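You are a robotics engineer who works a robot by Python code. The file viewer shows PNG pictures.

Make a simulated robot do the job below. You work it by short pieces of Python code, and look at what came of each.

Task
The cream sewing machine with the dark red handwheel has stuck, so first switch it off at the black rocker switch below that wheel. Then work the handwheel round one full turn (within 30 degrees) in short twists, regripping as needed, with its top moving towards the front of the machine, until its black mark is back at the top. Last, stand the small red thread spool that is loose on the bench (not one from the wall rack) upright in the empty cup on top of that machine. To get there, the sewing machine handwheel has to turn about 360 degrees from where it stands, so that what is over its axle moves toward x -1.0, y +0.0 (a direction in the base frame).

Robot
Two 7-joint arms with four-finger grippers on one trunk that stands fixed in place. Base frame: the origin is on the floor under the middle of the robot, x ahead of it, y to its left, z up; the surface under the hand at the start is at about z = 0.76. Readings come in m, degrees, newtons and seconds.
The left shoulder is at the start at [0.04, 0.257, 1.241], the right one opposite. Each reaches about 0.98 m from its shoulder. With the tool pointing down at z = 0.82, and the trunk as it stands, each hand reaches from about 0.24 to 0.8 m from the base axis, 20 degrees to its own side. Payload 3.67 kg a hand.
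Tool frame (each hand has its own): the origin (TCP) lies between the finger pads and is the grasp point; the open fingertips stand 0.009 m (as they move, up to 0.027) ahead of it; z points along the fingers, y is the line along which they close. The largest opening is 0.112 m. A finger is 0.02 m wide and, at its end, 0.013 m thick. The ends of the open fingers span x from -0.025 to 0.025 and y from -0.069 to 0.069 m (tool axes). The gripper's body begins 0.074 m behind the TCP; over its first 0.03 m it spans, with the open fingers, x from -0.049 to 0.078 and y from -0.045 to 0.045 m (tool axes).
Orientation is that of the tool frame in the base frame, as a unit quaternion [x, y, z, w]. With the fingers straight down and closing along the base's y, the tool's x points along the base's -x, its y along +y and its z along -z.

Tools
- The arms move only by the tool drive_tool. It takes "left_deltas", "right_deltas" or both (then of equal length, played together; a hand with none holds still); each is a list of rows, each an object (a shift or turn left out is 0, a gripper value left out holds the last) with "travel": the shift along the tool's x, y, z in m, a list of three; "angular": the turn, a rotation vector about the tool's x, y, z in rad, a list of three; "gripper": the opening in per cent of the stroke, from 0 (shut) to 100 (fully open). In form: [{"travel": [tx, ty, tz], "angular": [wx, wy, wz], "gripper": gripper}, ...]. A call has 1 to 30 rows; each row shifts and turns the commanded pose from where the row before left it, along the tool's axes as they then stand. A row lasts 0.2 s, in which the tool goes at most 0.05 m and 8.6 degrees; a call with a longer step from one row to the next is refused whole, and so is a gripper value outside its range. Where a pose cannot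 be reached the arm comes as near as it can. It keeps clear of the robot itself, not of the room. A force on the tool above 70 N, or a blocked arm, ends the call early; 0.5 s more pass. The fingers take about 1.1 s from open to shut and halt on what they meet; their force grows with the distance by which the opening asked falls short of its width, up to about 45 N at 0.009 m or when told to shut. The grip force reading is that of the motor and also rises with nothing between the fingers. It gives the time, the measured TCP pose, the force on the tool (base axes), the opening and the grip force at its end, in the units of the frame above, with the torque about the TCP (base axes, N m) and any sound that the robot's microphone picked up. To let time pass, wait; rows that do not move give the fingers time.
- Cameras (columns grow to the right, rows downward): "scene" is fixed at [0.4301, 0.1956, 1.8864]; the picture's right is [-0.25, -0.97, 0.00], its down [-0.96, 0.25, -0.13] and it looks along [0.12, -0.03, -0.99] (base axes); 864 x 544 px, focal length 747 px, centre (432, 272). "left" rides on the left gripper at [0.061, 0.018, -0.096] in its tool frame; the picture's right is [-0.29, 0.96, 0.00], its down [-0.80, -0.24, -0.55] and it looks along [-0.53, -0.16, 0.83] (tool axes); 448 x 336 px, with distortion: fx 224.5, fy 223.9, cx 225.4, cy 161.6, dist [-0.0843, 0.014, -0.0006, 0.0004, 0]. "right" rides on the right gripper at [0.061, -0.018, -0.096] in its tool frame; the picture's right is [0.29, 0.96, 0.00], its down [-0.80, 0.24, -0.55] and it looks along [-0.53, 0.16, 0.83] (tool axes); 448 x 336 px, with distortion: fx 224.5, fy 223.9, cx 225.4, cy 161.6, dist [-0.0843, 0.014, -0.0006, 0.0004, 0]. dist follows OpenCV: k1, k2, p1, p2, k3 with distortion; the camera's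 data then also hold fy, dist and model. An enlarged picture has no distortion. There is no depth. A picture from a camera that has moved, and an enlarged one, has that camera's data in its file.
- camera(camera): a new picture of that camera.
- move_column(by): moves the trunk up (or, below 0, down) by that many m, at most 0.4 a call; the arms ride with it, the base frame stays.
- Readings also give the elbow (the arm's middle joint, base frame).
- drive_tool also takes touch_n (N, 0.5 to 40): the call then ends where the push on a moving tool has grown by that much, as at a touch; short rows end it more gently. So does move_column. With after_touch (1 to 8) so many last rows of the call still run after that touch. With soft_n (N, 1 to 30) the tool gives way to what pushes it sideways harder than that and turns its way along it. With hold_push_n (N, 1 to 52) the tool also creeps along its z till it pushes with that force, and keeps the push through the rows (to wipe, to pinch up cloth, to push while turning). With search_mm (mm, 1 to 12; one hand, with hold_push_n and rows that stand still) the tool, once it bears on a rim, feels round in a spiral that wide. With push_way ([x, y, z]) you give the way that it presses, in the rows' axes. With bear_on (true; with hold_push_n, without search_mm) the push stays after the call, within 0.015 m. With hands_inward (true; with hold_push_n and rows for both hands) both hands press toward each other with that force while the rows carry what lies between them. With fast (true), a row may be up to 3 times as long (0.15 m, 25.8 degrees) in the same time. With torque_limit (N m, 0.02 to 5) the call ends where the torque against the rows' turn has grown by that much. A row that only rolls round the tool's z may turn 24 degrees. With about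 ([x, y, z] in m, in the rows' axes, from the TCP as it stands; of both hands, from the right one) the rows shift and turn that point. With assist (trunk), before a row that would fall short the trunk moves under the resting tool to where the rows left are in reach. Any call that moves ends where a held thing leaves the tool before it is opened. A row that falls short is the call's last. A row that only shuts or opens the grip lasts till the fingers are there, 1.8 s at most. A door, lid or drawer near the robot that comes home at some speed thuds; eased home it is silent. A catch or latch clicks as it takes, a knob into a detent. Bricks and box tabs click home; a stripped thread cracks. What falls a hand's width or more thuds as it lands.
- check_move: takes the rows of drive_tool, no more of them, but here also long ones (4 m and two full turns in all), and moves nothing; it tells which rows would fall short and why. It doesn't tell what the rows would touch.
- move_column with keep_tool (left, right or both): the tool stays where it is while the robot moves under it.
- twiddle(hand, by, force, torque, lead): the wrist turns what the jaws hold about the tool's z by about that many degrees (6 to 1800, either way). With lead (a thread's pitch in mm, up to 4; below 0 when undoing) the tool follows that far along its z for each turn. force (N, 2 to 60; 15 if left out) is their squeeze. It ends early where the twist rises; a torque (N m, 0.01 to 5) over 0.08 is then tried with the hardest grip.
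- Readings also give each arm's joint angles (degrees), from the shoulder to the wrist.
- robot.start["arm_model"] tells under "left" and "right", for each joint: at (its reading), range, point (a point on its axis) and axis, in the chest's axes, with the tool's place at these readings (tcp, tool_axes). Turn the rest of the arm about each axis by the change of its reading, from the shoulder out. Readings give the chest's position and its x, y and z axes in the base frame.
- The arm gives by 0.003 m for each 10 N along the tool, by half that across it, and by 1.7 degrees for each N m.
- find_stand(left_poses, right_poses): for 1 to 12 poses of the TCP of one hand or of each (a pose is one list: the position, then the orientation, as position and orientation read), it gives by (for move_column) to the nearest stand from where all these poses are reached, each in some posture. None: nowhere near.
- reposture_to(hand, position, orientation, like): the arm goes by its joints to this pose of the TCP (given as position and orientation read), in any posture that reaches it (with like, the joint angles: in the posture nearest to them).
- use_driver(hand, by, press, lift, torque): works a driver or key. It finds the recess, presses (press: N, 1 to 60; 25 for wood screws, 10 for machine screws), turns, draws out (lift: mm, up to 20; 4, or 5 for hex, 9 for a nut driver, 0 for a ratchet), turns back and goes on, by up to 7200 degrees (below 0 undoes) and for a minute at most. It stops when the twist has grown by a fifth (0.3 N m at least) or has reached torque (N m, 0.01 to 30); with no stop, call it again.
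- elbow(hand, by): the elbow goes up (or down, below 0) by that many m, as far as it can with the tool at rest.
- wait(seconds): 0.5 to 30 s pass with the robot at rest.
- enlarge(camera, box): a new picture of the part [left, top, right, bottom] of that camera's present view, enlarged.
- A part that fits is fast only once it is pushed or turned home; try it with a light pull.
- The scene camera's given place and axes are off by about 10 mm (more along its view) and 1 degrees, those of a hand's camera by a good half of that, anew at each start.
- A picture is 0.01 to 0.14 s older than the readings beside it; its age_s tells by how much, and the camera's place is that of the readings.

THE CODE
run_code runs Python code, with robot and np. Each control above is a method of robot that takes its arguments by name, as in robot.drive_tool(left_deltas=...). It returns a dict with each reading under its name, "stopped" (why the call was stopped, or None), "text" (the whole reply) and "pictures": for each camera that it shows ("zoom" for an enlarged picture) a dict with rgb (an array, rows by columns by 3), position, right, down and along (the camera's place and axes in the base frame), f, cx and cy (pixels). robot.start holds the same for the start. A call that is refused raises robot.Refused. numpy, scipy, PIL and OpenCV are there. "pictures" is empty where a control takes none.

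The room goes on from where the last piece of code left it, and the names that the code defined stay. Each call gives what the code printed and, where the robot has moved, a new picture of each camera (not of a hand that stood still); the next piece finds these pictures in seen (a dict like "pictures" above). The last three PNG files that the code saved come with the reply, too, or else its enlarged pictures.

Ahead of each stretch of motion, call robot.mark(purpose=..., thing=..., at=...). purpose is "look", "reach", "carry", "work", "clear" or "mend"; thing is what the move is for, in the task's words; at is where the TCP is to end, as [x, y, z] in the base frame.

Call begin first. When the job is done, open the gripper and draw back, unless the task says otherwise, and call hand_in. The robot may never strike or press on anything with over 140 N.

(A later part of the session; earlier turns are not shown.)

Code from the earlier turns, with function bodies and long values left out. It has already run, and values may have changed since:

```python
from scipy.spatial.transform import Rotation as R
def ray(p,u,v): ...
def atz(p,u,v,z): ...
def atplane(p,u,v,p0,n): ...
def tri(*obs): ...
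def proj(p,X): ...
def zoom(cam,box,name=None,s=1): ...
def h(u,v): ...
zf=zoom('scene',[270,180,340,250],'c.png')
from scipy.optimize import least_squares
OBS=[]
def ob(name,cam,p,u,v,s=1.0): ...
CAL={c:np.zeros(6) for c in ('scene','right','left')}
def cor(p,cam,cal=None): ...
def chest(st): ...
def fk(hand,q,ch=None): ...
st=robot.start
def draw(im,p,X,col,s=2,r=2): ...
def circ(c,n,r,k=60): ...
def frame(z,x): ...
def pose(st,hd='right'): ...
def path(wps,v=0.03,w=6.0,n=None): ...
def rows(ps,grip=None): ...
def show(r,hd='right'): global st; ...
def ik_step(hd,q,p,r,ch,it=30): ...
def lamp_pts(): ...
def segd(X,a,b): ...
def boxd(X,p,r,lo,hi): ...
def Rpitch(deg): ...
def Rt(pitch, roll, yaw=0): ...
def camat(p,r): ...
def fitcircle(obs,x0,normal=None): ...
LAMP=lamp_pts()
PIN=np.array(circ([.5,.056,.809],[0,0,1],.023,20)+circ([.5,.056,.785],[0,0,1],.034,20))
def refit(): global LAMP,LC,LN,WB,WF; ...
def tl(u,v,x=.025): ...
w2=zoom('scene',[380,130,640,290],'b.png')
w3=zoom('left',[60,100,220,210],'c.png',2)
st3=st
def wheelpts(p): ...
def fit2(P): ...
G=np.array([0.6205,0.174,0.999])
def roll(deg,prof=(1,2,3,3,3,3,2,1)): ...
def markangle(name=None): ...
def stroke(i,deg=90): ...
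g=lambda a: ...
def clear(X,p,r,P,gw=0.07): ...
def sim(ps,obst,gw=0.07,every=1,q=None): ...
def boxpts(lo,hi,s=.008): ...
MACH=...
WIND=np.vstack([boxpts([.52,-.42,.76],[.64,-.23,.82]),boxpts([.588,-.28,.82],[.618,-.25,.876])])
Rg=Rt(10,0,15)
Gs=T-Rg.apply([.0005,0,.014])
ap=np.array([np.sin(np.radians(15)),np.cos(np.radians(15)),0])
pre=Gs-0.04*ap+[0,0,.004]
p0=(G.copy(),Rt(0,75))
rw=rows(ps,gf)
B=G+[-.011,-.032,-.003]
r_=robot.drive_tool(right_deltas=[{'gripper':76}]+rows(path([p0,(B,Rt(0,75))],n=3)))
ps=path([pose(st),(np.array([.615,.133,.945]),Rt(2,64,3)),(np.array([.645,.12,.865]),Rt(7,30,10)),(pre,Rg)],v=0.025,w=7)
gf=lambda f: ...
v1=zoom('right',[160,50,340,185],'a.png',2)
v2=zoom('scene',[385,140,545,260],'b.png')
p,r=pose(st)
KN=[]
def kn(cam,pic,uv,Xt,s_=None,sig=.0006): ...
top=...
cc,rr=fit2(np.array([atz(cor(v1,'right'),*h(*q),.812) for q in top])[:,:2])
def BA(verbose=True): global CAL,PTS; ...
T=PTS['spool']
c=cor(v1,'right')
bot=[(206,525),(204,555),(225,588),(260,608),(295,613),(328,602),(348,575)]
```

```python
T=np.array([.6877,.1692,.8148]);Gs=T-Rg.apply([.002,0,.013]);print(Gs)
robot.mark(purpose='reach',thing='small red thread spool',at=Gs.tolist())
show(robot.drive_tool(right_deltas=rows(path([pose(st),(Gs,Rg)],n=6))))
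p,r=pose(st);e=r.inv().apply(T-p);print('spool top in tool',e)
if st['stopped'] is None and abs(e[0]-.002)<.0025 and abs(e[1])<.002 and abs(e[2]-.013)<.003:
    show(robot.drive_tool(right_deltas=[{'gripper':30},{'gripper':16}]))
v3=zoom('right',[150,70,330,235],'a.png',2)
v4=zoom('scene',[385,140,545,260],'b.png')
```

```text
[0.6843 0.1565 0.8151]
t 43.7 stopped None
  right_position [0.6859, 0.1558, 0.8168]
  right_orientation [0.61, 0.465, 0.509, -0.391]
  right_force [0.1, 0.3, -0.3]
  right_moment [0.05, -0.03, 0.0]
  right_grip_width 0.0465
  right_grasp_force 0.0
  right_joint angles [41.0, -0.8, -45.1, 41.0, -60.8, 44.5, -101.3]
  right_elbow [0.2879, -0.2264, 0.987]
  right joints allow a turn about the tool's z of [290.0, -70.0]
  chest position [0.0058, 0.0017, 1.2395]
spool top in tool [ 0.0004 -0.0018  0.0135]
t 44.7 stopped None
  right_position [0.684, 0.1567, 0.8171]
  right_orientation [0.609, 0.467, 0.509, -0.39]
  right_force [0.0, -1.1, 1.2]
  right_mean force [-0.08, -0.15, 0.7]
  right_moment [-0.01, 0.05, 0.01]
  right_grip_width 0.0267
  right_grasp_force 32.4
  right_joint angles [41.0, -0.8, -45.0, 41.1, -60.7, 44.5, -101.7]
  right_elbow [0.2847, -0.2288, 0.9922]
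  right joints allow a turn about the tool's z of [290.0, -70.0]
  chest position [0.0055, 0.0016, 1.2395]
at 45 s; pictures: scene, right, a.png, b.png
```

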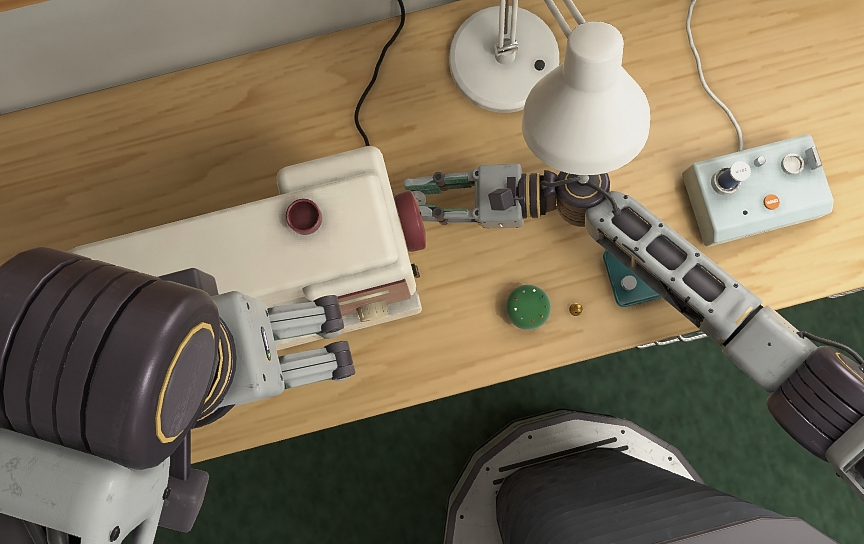

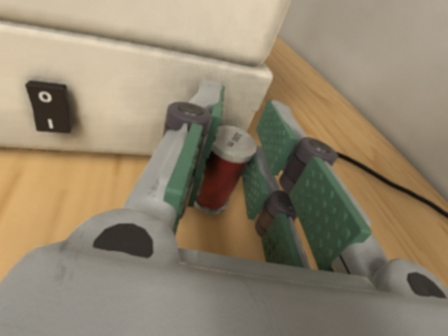

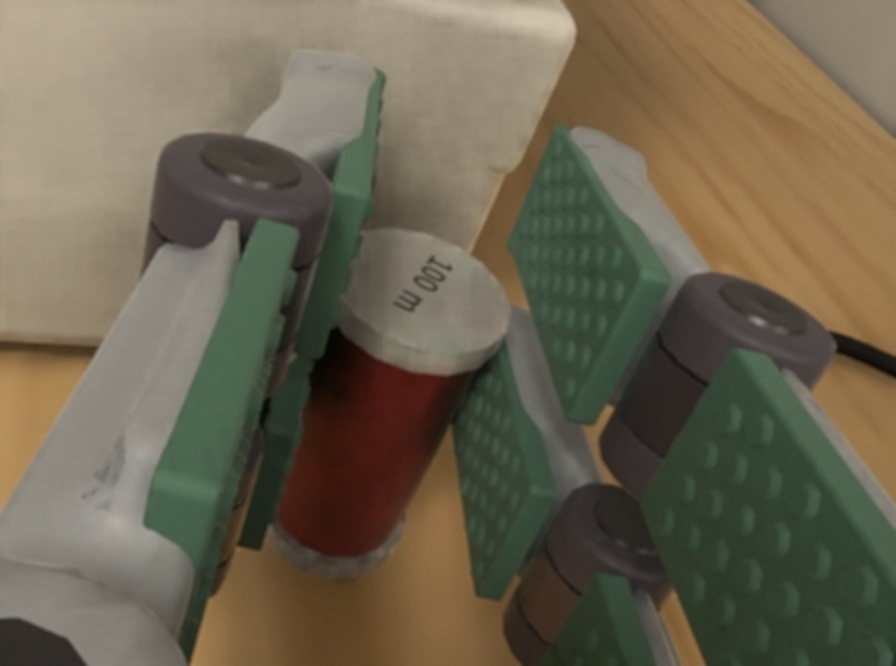

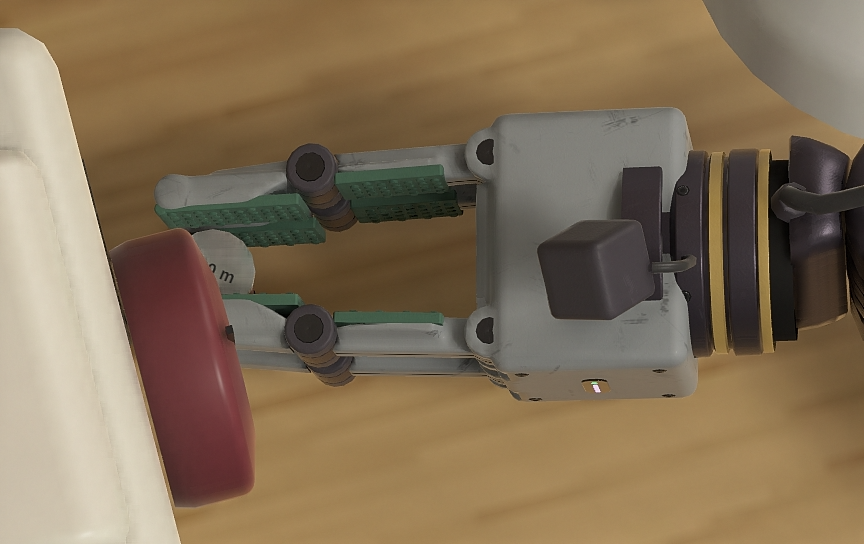

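```python
st5=st;p,r=pose(st)
Tt=r.inv().apply(T-p);Tt[1]=0;UPt=r.inv().apply([0,0,1]);Bt=Tt-.055*UPt;print(Tt,Bt,UPt)
refit()
def Ry(y): return R.from_euler('z',-(y-15),degrees=True)*R.from_quat(st5['right_orientation'])
C=PTS['cup'];Rp=Ry(42);H=C+[0,0,.012]-Rp.apply(Bt);print(H)
LH=boxpts([.39,.245,1.335],[.53,.41,1.5],.015)
ps=path([(p,r),(np.array([.672,.145,.84]),Ry(18)),(np.array([.60,.125,.90]),Ry(33)),(np.array([.555,.125,1.0]),Ry(42)),(np.array([.555,.135,1.10]),Ry(42)),(np.array([.58,.20,1.158]),Ry(42)),(H,Rp)],v=0.03)
q=sim(ps,[LAMP,MACH,PIN,WIND,LH],gw=.035)
print([round(segd(MACH,a+b.apply(Tt),a+b.apply(Bt))-.014,3) for a,b in ps])
rw=rows(ps);print(len(rw));print(robot.check_move(right_deltas=rw)['text'])
```

```text
[0.0001 0.     0.0132] [-0.0541 -0.      0.023 ] [ 0.9841  0.0004 -0.1778]
lamp [ 0.659  -0.0184  1.0871  0.0675  0.3699 -0.0019] 0.0006985520927554239
[0.62   0.1799 0.9995 0.0355] [0.6211 0.2001 0.9986 0.0349]
[0.6314 0.2911 1.1437]
0 [0.684 0.157 0.817] [  42   -2  -45   39  -60   45 -102] elb [ 0.29 -0.22  0.99] cam 0.153 fing 0.008 hand 0.082 fore 0.094 cam 0.452
1 [0.681 0.153 0.825] [ 40   1 -46  45 -61  43 -99] elb [ 0.28 -0.24  0.99] cam 0.147 fing 0.011 hand 0.081 fore 0.091 cam 0.445
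2 [0.673 0.146 0.839] [ 38   5 -48  54 -63  38 -93] elb [ 0.27 -0.26  0.98] cam 0.138 fing 0.017 hand 0.078 fore 0.088 cam 0.432
3 [0.656 0.138 0.856] [ 35  11 -51  66 -67  30 -84] elb [ 0.26 -0.3   0.96] cam 0.130 fing 0.023 hand 0.065 fore 0.091 cam 0.414
4 [0.633 0.131 0.872] [ 34  17 -56  78 -73  20 -73] elb [ 0.25 -0.33  0.96] cam 0.125 fing 0.029 hand 0.056 fore 0.102 cam 0.397
5 [0.612 0.126 0.888] [ 44  26 -74  87 -86   2 -45] elb [ 0.27 -0.38  1.01] cam 0.121 fing 0.032 hand 0.051 fore 0.122 cam 0.381
6 [0.595 0.125 0.906] [  80   24 -120   94  -58  -30  -38] elb [ 0.37 -0.37  1.17] cam 0.116 fing 0.032 hand 0.063 fore 0.163 cam 0.362
7 [0.581 0.125 0.929] [  83   24 -121  100  -46  -34  -47] elb [ 0.37 -0.38  1.18] cam 0.111 fing 0.032 hand 0.085 fore 0.189 cam 0.340
8 [0.567 0.125 0.953] [  86   25 -122  106  -38  -38  -53] elb [ 0.37 -0.38  1.2 ] cam 0.109 fing 0.027 hand 0.109 fore 0.216 cam 0.317
9 [0.558 0.125 0.979] [  90   25 -122  110  -32  -41  -56] elb [ 0.37 -0.38  1.22] hand 0.109 fing 0.028 hand 0.135 fore 0.241 cam 0.293
10 [0.555 0.125 1.005] [  93   26 -121  113  -27  -43  -58] elb [ 0.37 -0.38  1.24] hand 0.093 fing 0.031 hand 0.161 fore 0.263 cam 0.271
11 [0.555 0.126 1.032] [  96   26 -121  115  -23  -42  -60] elb [ 0.37 -0.39  1.26] hand 0.079 fing 0.030 hand 0.188 fore 0.283 cam 0.247
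12 [0.555 0.129 1.06 ] [ 100   26 -120  116  -19  -42  -61] elb [ 0.37 -0.39  1.28] hand 0.072 fing 0.030 hand 0.216 fore 0.303 cam 0.223
13 [0.555 0.132 1.086] [ 103   26 -119  117  -15  -41  -62] elb [ 0.36 -0.39  1.3 ] hand 0.075 fing 0.030 hand 0.242 fore 0.323 cam 0.201
14 [0.556 0.138 1.109] [ 106   26 -118  118  -11  -40  -63] elb [ 0.36 -0.38  1.32] hand 0.077 fing 0.030 hand 0.265 fore 0.340 cam 0.182
15 [0.561 0.154 1.131] [ 109   24 -117  116   -7  -39  -63] elb [ 0.36 -0.37  1.33] hand 0.082 fing 0.041 hand 0.287 fore 0.362 cam 0.155
16 [0.57  0.177 1.15 ] [ 111   20 -116  113   -3  -38  -64] elb [ 0.36 -0.35  1.35] hand 0.094 fing 0.059 hand 0.307 fore 0.382 cam 0.125
17 [0.58  0.2   1.158] [ 111   16 -115  109    0  -37  -64] elb [ 0.37 -0.33  1.35] hand 0.105 fing 0.067 hand 0.318 fore 0.394 cam 0.103
18 [0.59  0.221 1.158] [ 110   13 -115  104    1  -37  -64] elb [ 0.37 -0.31  1.35] hand 0.113 fing 0.066 hand 0.322 fore 0.399 cam 0.090
19 [0.602 0.243 1.156] [ 109    9 -115   99    1  -35  -64] elb [ 0.38 -0.28  1.34] hand 0.119 hand 0.061 hand 0.326 fore 0.403 cam 0.082
20 [0.616 0.267 1.152] [ 108    5 -114   93    2  -34  -64] elb [ 0.38 -0.26  1.34] hand 0.125 hand 0.055 hand 0.327 fore 0.405 cam 0.080
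21 [0.626 0.283 1.147] [ 107    2 -114   89    2  -33  -64] elb [ 0.38 -0.24  1.33] fore 0.122 hand 0.050 hand 0.328 fore 0.404 cam 0.081
22 [0.631 0.291 1.144] [ 106    1 -114   87    2  -32  -64] elb [ 0.38 -0.23  1.32] fore 0.120 hand 0.047 fore 0.328 fore 0.404 cam 0.083
[np.float64(0.019), np.float64(0.023), np.float64(0.031), np.float64(0.039), np.float64(0.046), np.float64(0.051), np.float64(0.053), np.float64(0.048), np.float64(0.039), np.float64(0.035), np.float64(0.035), np.float64(0.034), np.float64(0.032), np.float64(0.033), np.float64(0.039), np.float64(0.027), np.float64(0.021), np.float64(0.025), np.float64(0.025), np.float64(0.023), np.float64(0.019), np.float64(0.014), np.float64(0.011)]
22
every row is in reach
at 45 s; pictures: scene
```

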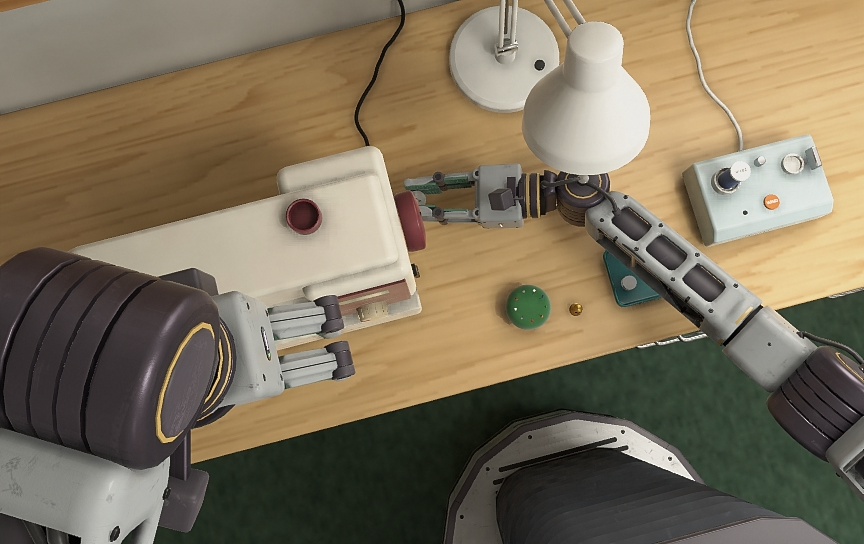

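```python
Rp=Ry(28);H=C+[0,0,.012]-Rp.apply(Bt);print(H)
ps=path([(p,r),(np.array([.672,.145,.845]),Ry(15)),(np.array([.62,.125,.905]),Ry(14)),(np.array([.55,.122,.975]),Ry(16)),(np.array([.525,.125,1.05]),Ry(21)),(np.array([.53,.145,1.12]),Ry(26)),(np.array([.57,.21,1.16]),Ry(28)),(H,Rp)],v=0.028)
q=sim(ps,[LAMP,MACH,PIN,WIND,LH],gw=.035)
print([float(round(segd(MACH,a+b.apply(Tt),a+b.apply(Bt))-.014,3)) for a,b in ps])
rw=rows(ps);print(len(rw));print(robot.check_move(right_deltas=rw)['text'])
```

```text
[0.634  0.2893 1.1437]
0 [0.684 0.157 0.817] [  42   -2  -45   39  -60   45 -102] elb [ 0.29 -0.22  0.99] cam 0.153 fing 0.008 hand 0.082 fore 0.094 cam 0.452
1 [0.681 0.153 0.825] [  41    0  -46   43  -61   44 -100] elb [ 0.29 -0.23  0.99] cam 0.147 fing 0.011 hand 0.083 fore 0.092 cam 0.445
2 [0.675 0.147 0.839] [ 40   4 -47  50 -62  42 -95] elb [ 0.28 -0.25  0.98] cam 0.135 fing 0.017 hand 0.085 fore 0.089 cam 0.433
3 [0.663 0.139 0.859] [ 38   8 -49  59 -64  40 -89] elb [ 0.27 -0.28  0.98] cam 0.121 fing 0.024 hand 0.083 fore 0.089 cam 0.415
4 [0.647 0.132 0.877] [ 37  12 -51  67 -66  38 -84] elb [ 0.27 -0.31  0.97] cam 0.110 fing 0.032 hand 0.083 fore 0.093 cam 0.399
5 [0.629 0.126 0.895] [ 36  16 -52  74 -67  36 -79] elb [ 0.26 -0.33  0.98] cam 0.099 fing 0.038 hand 0.084 fore 0.101 cam 0.383
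6 [0.612 0.124 0.913] [ 36  20 -54  80 -69  33 -74] elb [ 0.26 -0.35  0.98] cam 0.087 fing 0.039 hand 0.085 fore 0.113 cam 0.367
7 [0.592 0.123 0.93 ] [ 36  23 -56  87 -72  30 -69] elb [ 0.25 -0.37  0.98] cam 0.078 fing 0.031 hand 0.091 fore 0.127 cam 0.352
8 [0.572 0.122 0.947] [ 37  26 -58  93 -75  27 -62] elb [ 0.25 -0.39  0.99] cam 0.076 fing 0.029 hand 0.104 fore 0.143 cam 0.337
9 [0.556 0.122 0.966] [ 39  30 -61  98 -80  23 -54] elb [ 0.25 -0.41  1.  ] cam 0.080 fing 0.031 hand 0.122 fore 0.162 cam 0.322
10 [0.544 0.122 0.987] [ 42  33 -65 103 -86  19 -43] elb [ 0.26 -0.42  1.02] hand 0.086 fing 0.034 hand 0.143 fore 0.183 cam 0.304
11 [0.534 0.123 1.01 ] [ 46  35 -68 108 -98  16 -27] elb [ 0.27 -0.43  1.04] hand 0.077 fing 0.041 hand 0.166 fore 0.204 cam 0.283
12 [0.526 0.124 1.035] [  47   36  -67  112 -113   18  -11] elb [ 0.27 -0.44  1.04] hand 0.073 fing 0.047 hand 0.191 fore 0.225 cam 0.262
13 [0.525 0.126 1.06 ] [  45   34  -63  114 -122   22   -2] elb [ 0.27 -0.43  1.03] hand 0.072 fing 0.048 hand 0.216 fore 0.241 cam 0.241
14 [0.526 0.132 1.087] [  44   32  -59  116 -128   27    4] elb [ 0.27 -0.42  1.03] hand 0.075 fing 0.047 hand 0.243 fore 0.255 cam 0.217
15 [0.529 0.14  1.111] [  44   29  -57  117 -133   32    8] elb [ 0.28 -0.4   1.02] hand 0.079 fing 0.044 hand 0.267 fore 0.260 cam 0.194
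16 [0.533 0.151 1.128] [  45   26  -55  116 -136   35   11] elb [ 0.28 -0.38  1.02] hand 0.083 fing 0.046 hand 0.284 fore 0.258 cam 0.173
17 [0.543 0.169 1.144] [  47   22  -55  114 -138   37   12] elb [ 0.3  -0.36  1.02] hand 0.086 fing 0.053 hand 0.300 fore 0.251 cam 0.148
18 [0.557 0.191 1.156] [  49   18  -55  109 -139   38   13] elb [ 0.31 -0.34  1.03] hand 0.091 fing 0.064 hand 0.314 fore 0.246 cam 0.124
19 [0.571 0.212 1.16 ] [  51   14  -56  105 -139   38   12] elb [ 0.32 -0.32  1.04] hand 0.091 fing 0.069 fore 0.316 fore 0.243 cam 0.105
20 [0.585 0.231 1.16 ] [  53   11  -57  100 -139   37   11] elb [ 0.33 -0.3   1.04] hand 0.090 fing 0.068 fore 0.309 fore 0.242 cam 0.093
21 [0.6   0.25  1.158] [  54    8  -58   95 -138   35   10] elb [ 0.34 -0.28  1.05] fore 0.085 hand 0.064 fore 0.302 fore 0.244 cam 0.084
22 [0.617 0.27  1.153] [  56    5  -59   89 -136   33    8] elb [ 0.34 -0.26  1.06] fore 0.075 hand 0.056 fore 0.295 fore 0.247 cam 0.084
23 [0.628 0.283 1.147] [  57    3  -59   85 -135   31    7] elb [ 0.35 -0.25  1.06] fore 0.069 hand 0.050 fore 0.289 fore 0.249 cam 0.088
24 [0.634 0.289 1.144] [  58    2  -60   83 -134   30    6] elb [ 0.35 -0.24  1.07] fore 0.066 hand 0.047 fore 0.287 fore 0.251 cam 0.091
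[0.019, 0.023, 0.029, 0.037, 0.044, 0.05, 0.052, 0.045, 0.042, 0.043, 0.045, 0.051, 0.053, 0.051, 0.046, 0.037, 0.027, 0.019, 0.023, 0.027, 0.027, 0.025, 0.02, 0.014, 0.011]
24
every row is in reach
at 45 s; pictures: scene
```

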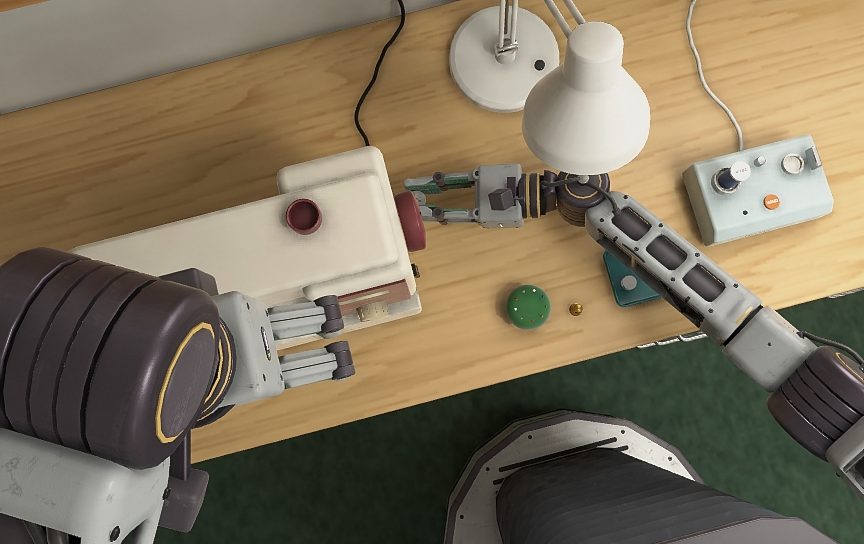

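```python
H=C+[0,0,.014]-Rp.apply(Bt)
robot.mark(purpose='carry',thing='small red thread spool, to the cup on top of the machine',at=(H-[0,0,.026]).tolist())
ps=path([(p,r),(np.array([.674,.147,.845]),Ry(15)),(np.array([.62,.125,.905]),Ry(14)),(np.array([.55,.122,.975]),Ry(16)),(np.array([.525,.125,1.05]),Ry(20)),(np.array([.53,.143,1.123]),Ry(26)),(np.array([.57,.21,1.165]),Ry(28)),(H,Rp)],v=0.026)
show(robot.drive_tool(right_deltas=rows(ps)))
u1=zoom('right',[130,110,310,260],'a.png',2)
u2=zoom('scene',[250,160,350,250],'b.png')
u3=zoom('left',[200,120,290,205],'c.png',2)
```

```text
t 50.4 stopped None
  right_position [0.6339, 0.2874, 1.1459]
  right_orientation [0.656, 0.395, 0.552, -0.331]
  right_force [0.3, 0.3, -0.5]
  right_moment [0.04, 0.01, 0.0]
  right_grip_width 0.0267
  right_grasp_force 32.4
  right_joint angles [56.1, 1.6, -57.7, 84.2, -134.6, 31.7, 3.9]
  right_elbow [0.3448, -0.2416, 1.058]
  right joints allow a turn about the tool's z of [70.0, -250.0]
  chest position [0.0053, 0.0033, 1.2394]
at 50 s; pictures: scene, right, a.png, b.png, c.png
```

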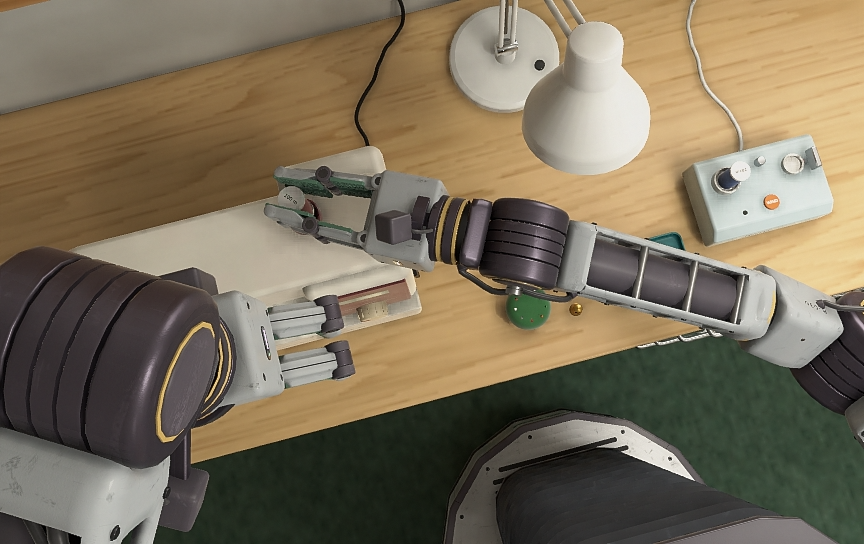

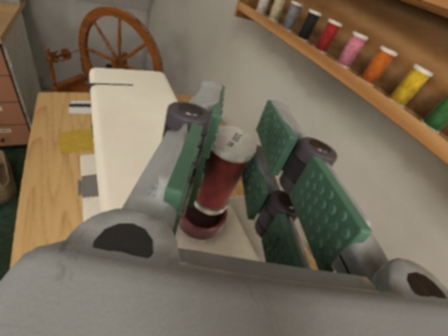

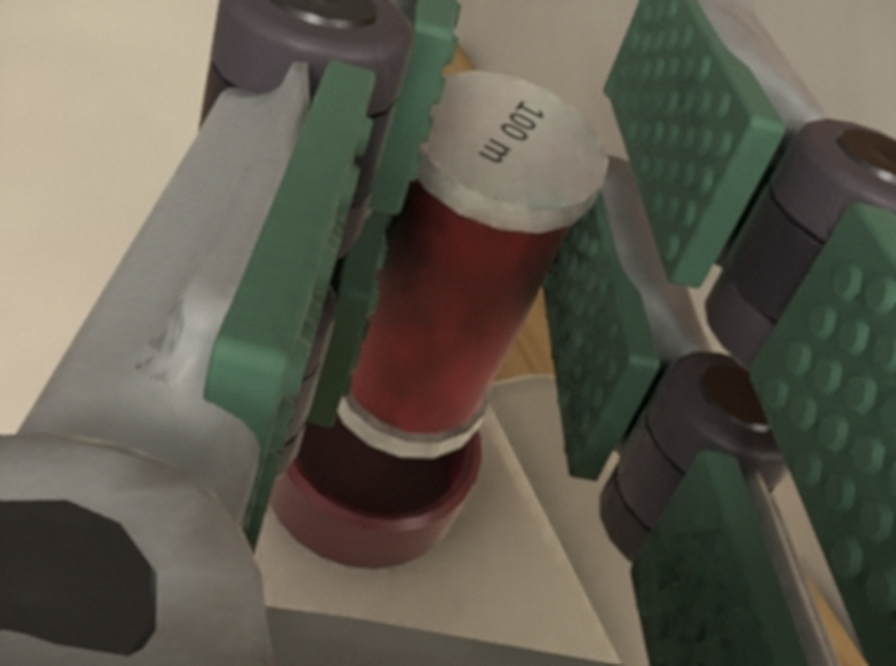

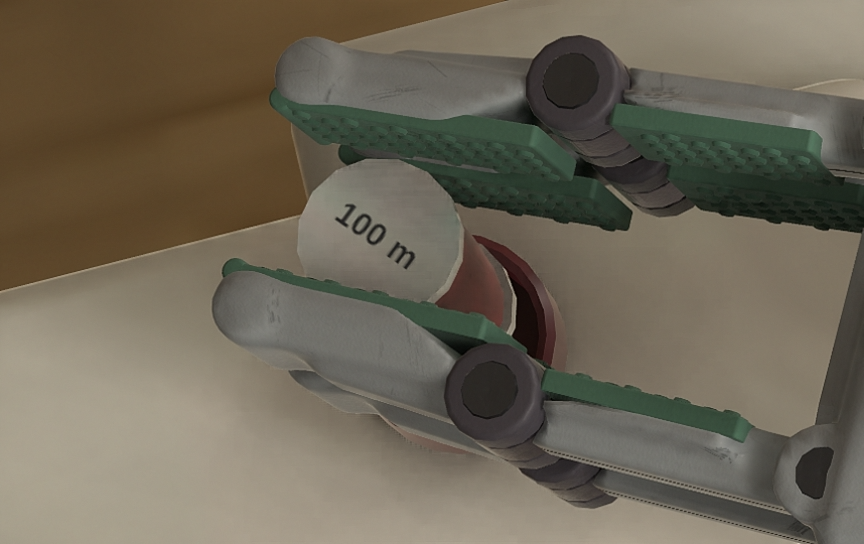

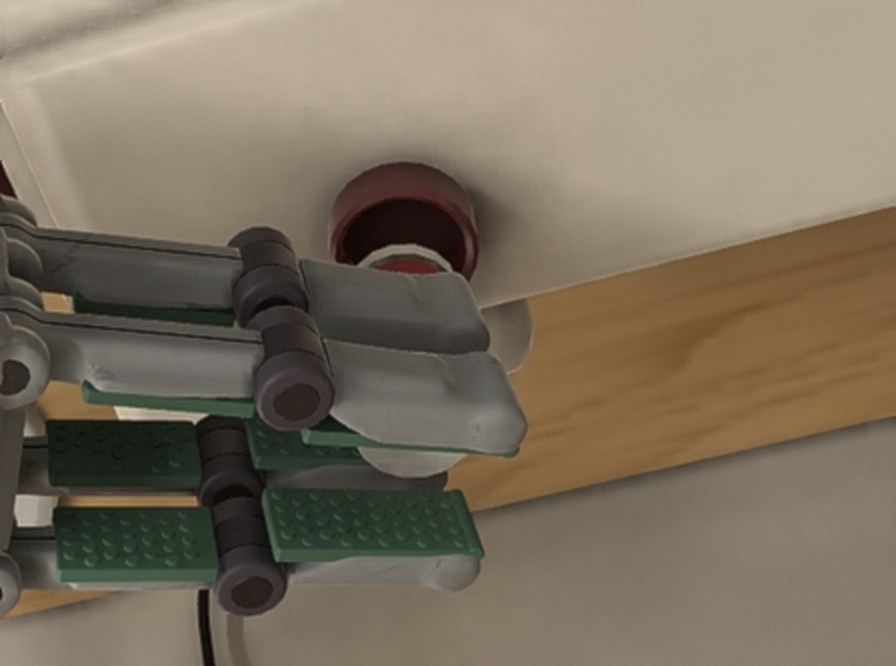

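```python
a=cor(u1,'right');b=cor(u2,'scene');c=cor(u3,'left');d=cor(zf,'scene')
oc=[(a,*h(*q)) for q in [(273,505),(290,535),(325,558),(370,568),(415,559),(445,535)]]+[(c,*h(*q)) for q in [(334,203),(350,180),(375,166),(404,162),(435,168),(460,185),(472,205)]]+[(d,*q) for q in [(567,285),(560,340),(532,385),(490,415),(435,427),(390,421)]]
os_=[(a,*h(*q)) for q in [(338,410),(352,432),(385,453),(420,459),(455,450),(478,428)]]+[(c,*h(*q)) for q in [(360,263),(378,249),(408,243),(435,251),(451,265)]]+[(b,*q) for q in [(497,262),(510,283),(517,307),(514,332)]]
ot=[(a,*h(*q)) for q in [(470,70),(510,75),(550,93),(590,127),(607,160)]]+[(c,*h(*q)) for q in [(358,452),(380,470),(410,477),(440,472),(461,457)]]+[(b,*q) for q in [(298,235),(310,195),(340,168),(380,158),(420,168),(450,197),(463,240),(452,280)]]
cb,e1=fitcircle(oc,[.64,.3,1.062,.019],[0,0,1]);sb,e2=fitcircle(os_,[.64,.3,1.088,.0135],[0,0,1]);stp,e3=fitcircle(ot,[.64,.3,1.14,.0135],[0,0,1])
print(cb,e1);print(sb,e2);print(stp,e3)
p,r=pose(st);print('kin bottom',p+r.apply(Bt),'top',p+r.apply(Tt),'up',r.apply(UPt));print('offset',cb[:3]-sb[:3])
```

```text
[0.6399 0.3009 1.0622 0.019 ] [-0.0003  0.0003  0.0002  0.0001 -0.     -0.0003 -0.0006 -0.0001 -0.0001
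 -0.0002 -0.0001  0.0001  0.0002  0.0002  0.0004  0.0003  0.0002 -0.0001
 -0.0002]
[0.641  0.2997 1.0893 0.0132] [ 0.0001  0.0004  0.0003  0.0001 -0.0001 -0.0003 -0.0006 -0.0005 -0.0002
 -0.      0.0003 -0.0001 -0.      0.0003  0.0004]
[0.6405 0.2995 1.1449 0.0137] [ 0.     -0.     -0.0004 -0.0007 -0.0008  0.0001  0.0004  0.0006  0.0008
  0.0004 -0.0003  0.      0.     -0.0001 -0.0002 -0.0003  0.      0.0002]
kin bottom [0.6402 0.2992 1.0887] top [0.64   0.2989 1.1437] up [-0.004  -0.0045  1.    ]
offset [-0.0011  0.0012 -0.0272]
at 50 s; pictures: none, as the robot has not moved
```

```python
p,r=pose(st);F=p+(cb[:3]-sb[:3]);print(F)
robot.mark(purpose='carry',thing='small red thread spool, into the cup',at=F.tolist())
def shifts(ds): 
    r=pose(st)[1];return [{'travel':[float(a) for a in r.inv().apply(d)]} for d in ds]
show(robot.drive_tool(right_deltas=shifts([[-.0005,.0005,-.004],[-.0004,.0004,-.004],[0,0,-.003],[0,0,-.0015]]),touch_n=4))
e=F-pose(st)[0];print('left to go',e)
if st['stopped'] is None and np.hypot(e[0],e[1])<.0025:
    ds=[[e[0]*.7,e[1]*.7,-.001],[0,0,-.0015]]+[[0,0,-.002]]*5+[[0,0,-.001]]*7
    show(robot.drive_tool(right_deltas=shifts(ds),touch_n=4));print('left to go',F-pose(st)[0])
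u1=zoom('right',[130,110,310,260],'a.png',2)
u2=zoom('scene',[250,160,350,250],'b.png')
u3=zoom('left',[200,120,290,205],'c.png',2)
```

```text
[0.6328 0.2886 1.1187]
t 51.5 stopped None
  right_position [0.6333, 0.2898, 1.1345]
  right_orientation [0.655, 0.396, 0.551, -0.331]
  right_force [0.1, -0.5, -0.2]
  right_moment [0.03, 0.02, 0.0]
  right_grip_width 0.0267
  right_grasp_force 32.7
  right_joint angles [55.1, 1.6, -58.1, 83.8, -135.0, 30.6, 3.4]
  right_elbow [0.338, -0.2368, 1.0516]
  right joints allow a turn about the tool's z of [70.0, -240.0]
  chest position [0.0053, 0.0034, 1.2394]
left to go [-0.0005 -0.0012 -0.0158]
t 54.1 stopped stopped in row 10 (right hand): the force on the tool changed by as much as was asked; the commanded pose now lies on the row's line, as far along as the tool got
  right_position [0.6315, 0.2874, 1.1211]
  right_orientation [0.656, 0.396, 0.551, -0.33]
  right_force [0.6, 0.4, -0.2]
  right_moment [-0.04, 0.01, 0.02]
  right_grip_width 0.0267
  right_grasp_force 32.2
  right_joint angles [54.0, 1.9, -58.5, 83.8, -135.2, 29.7, 2.9]
  right_elbow [0.3321, -0.2388, 1.0456]
  right joints allow a turn about the tool's z of [70.0, -240.0]
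  chest position [0.0053, 0.0032, 1.2394]
left to go [ 0.0013  0.0012 -0.0024]
at 54 s; pictures: scene, right, a.png, b.png, c.png
```

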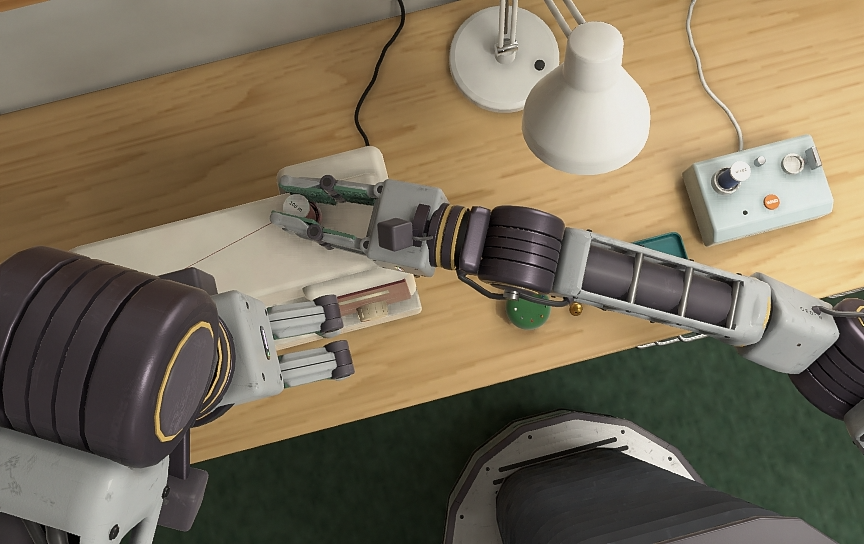

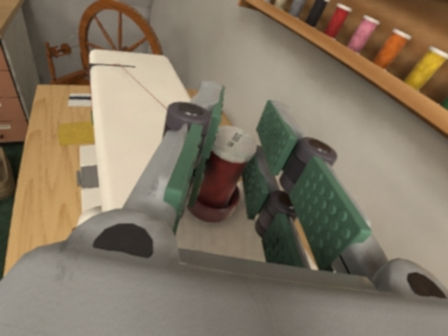

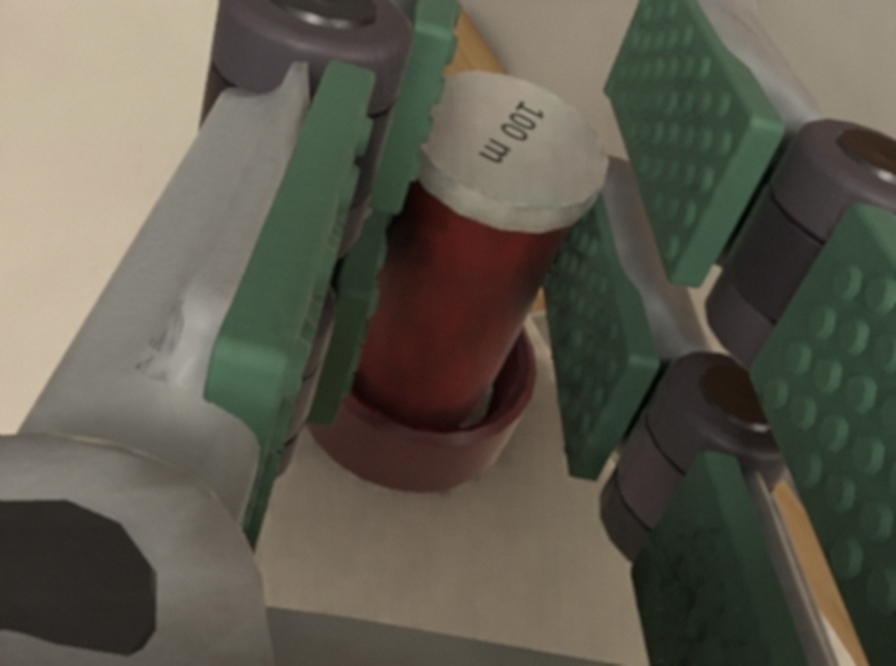

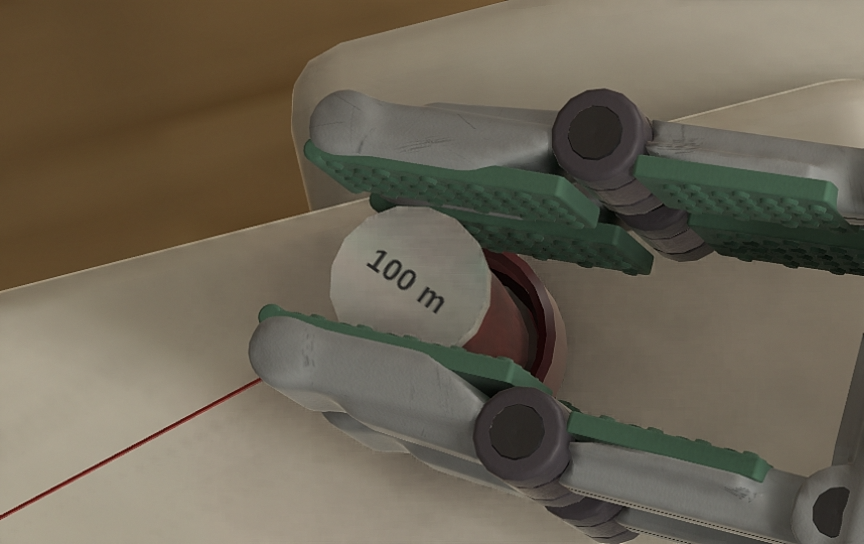

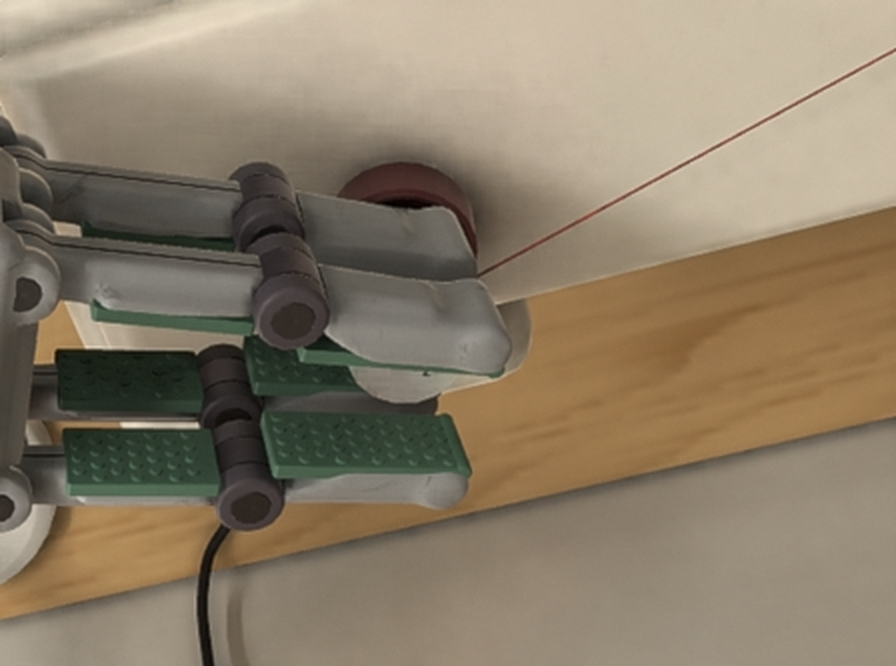

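```python
p,r=pose(st);E=np.array([.555,.175,1.155])
ps=path([(p,r),(p+r.apply([0,0,-.05]),r),(E,r)],v=.02)
gf=lambda f:float(np.interp(f,[0,.4,1],[52,55,100]))
q=sim(ps,[LAMP,MACH,LH],gw=lambda f:gf(f)*.00056+.02)
robot.mark(purpose='clear',thing='small red thread spool',at=E.tolist())
r_=robot.drive_tool(right_deltas=[{'gripper':52}]+rows(ps,gf));show(r_)
t1=zoom('scene',[250,160,450,290],'a.png')
t2=zoom('left',[165,30,380,190],'b.png',2)
t3=zoom('right',[150,0,350,150],'c.png',2)
```

```text
0 [0.632 0.287 1.121] [  54    2  -59   83 -135   29    2] elb [ 0.34 -0.24  1.05] fore 0.060 hand 0.024 cam 0.112
1 [0.629 0.281 1.122] [  54    3  -58   85 -135   30    3] elb [ 0.33 -0.24  1.05] fore 0.060 hand 0.025 cam 0.113
2 [0.623 0.269 1.124] [  53    5  -58   87 -135   31    4] elb [ 0.33 -0.26  1.04] fore 0.061 hand 0.027 cam 0.113
3 [0.613 0.252 1.128] [  52    7  -57   92 -136   32    5] elb [ 0.33 -0.27  1.04] fore 0.064 hand 0.036 cam 0.113
4 [0.603 0.236 1.132] [  51   10  -56   96 -136   34    6] elb [ 0.32 -0.29  1.03] hand 0.068 fing 0.041 cam 0.114
5 [0.592 0.22  1.137] [  49   12  -56  100 -136   35    7] elb [ 0.32 -0.3   1.03] hand 0.070 fing 0.045 cam 0.118
6 [0.58  0.204 1.142] [  48   15  -55  104 -137   36    8] elb [ 0.31 -0.32  1.02] hand 0.074 fing 0.051 cam 0.124
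7 [0.568 0.189 1.148] [  47   17  -54  108 -137   38    9] elb [ 0.31 -0.33  1.02] fing 0.066 fing 0.057 cam 0.130
8 [0.559 0.18  1.153] [  47   18  -53  110 -137   39    9] elb [ 0.3  -0.34  1.02] fing 0.061 fing 0.061 cam 0.135
9 [0.555 0.175 1.155] [  46   19  -53  112 -137   39   10] elb [ 0.3  -0.35  1.02] fing 0.057 fing 0.064 cam 0.137
t 56.9 stopped None
  right_position [0.5573, 0.1734, 1.1552]
  right_orientation [0.658, 0.397, 0.549, -0.33]
  right_force [-0.3, -0.1, 0.4]
  right_moment [-0.01, -0.02, -0.02]
  right_grip_width 0.1117
  right_grasp_force 0.1
  right_joint angles [46.0, 18.6, -52.2, 112.0, -137.0, 40.3, 9.5]
  right_elbow [0.2987, -0.3448, 1.016]
  right joints allow a turn about the tool's z of [100.0, -240.0]
  chest position [0.0048, 0.001, 1.2397]
at 57 s; pictures: scene, right, a.png, b.png, c.png
```

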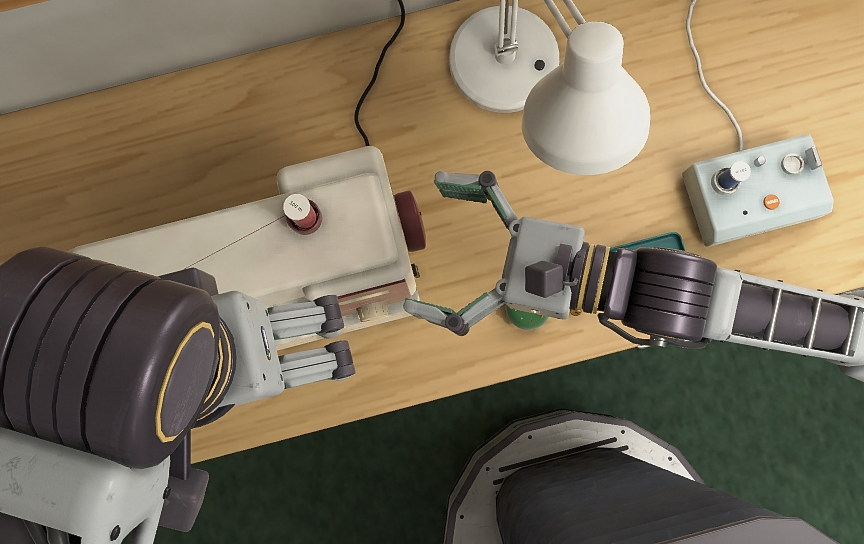

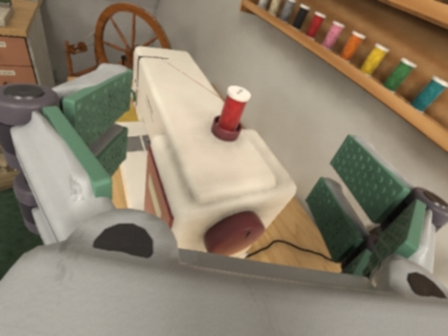

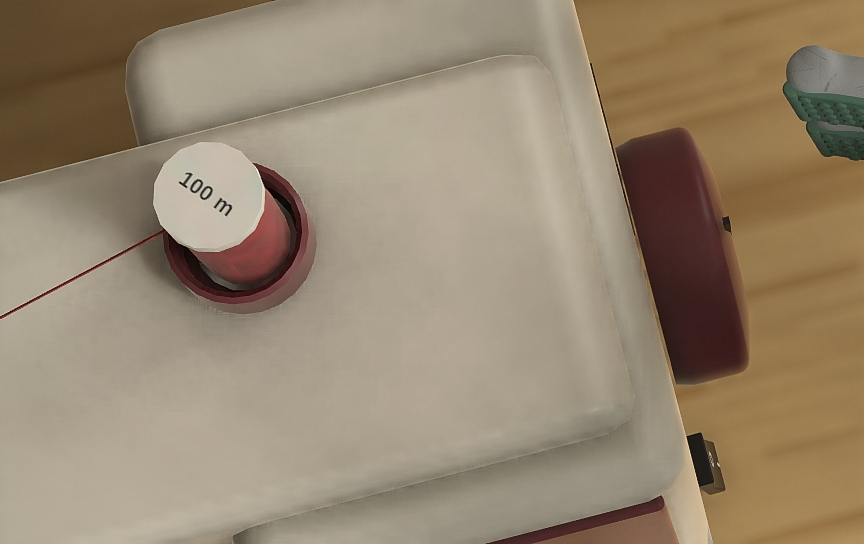

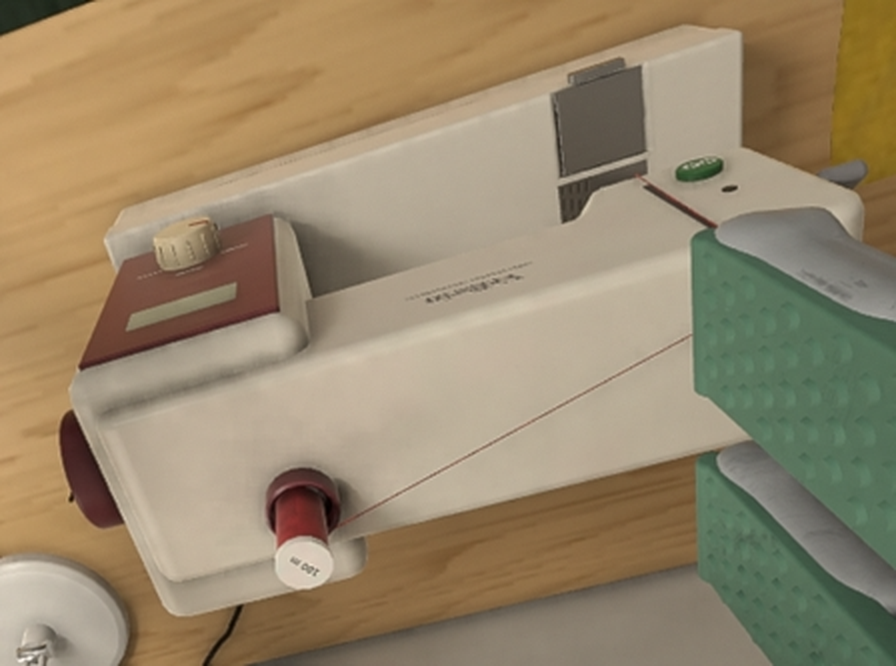

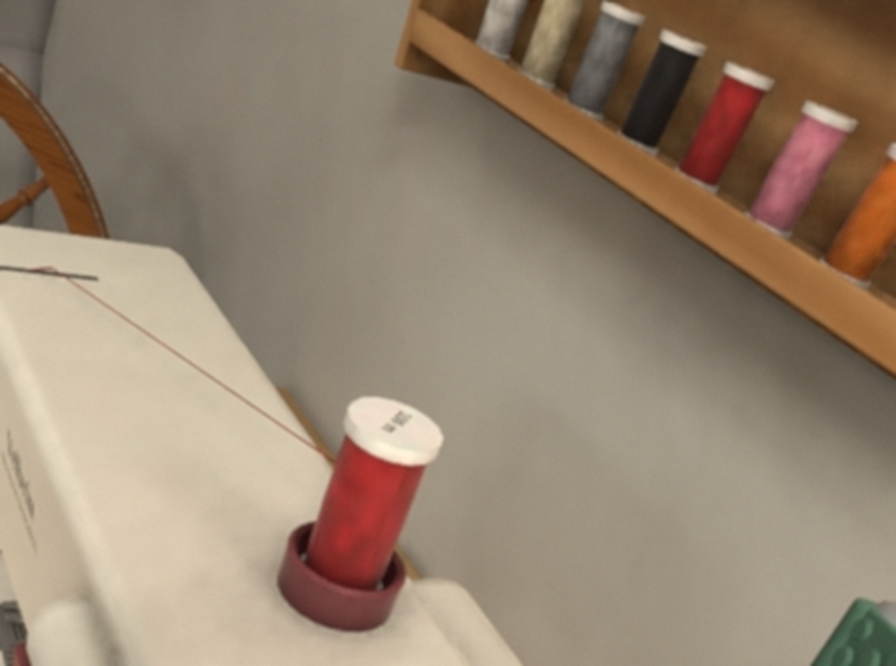

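Request:
hand_in()

```text
Handed in.
```

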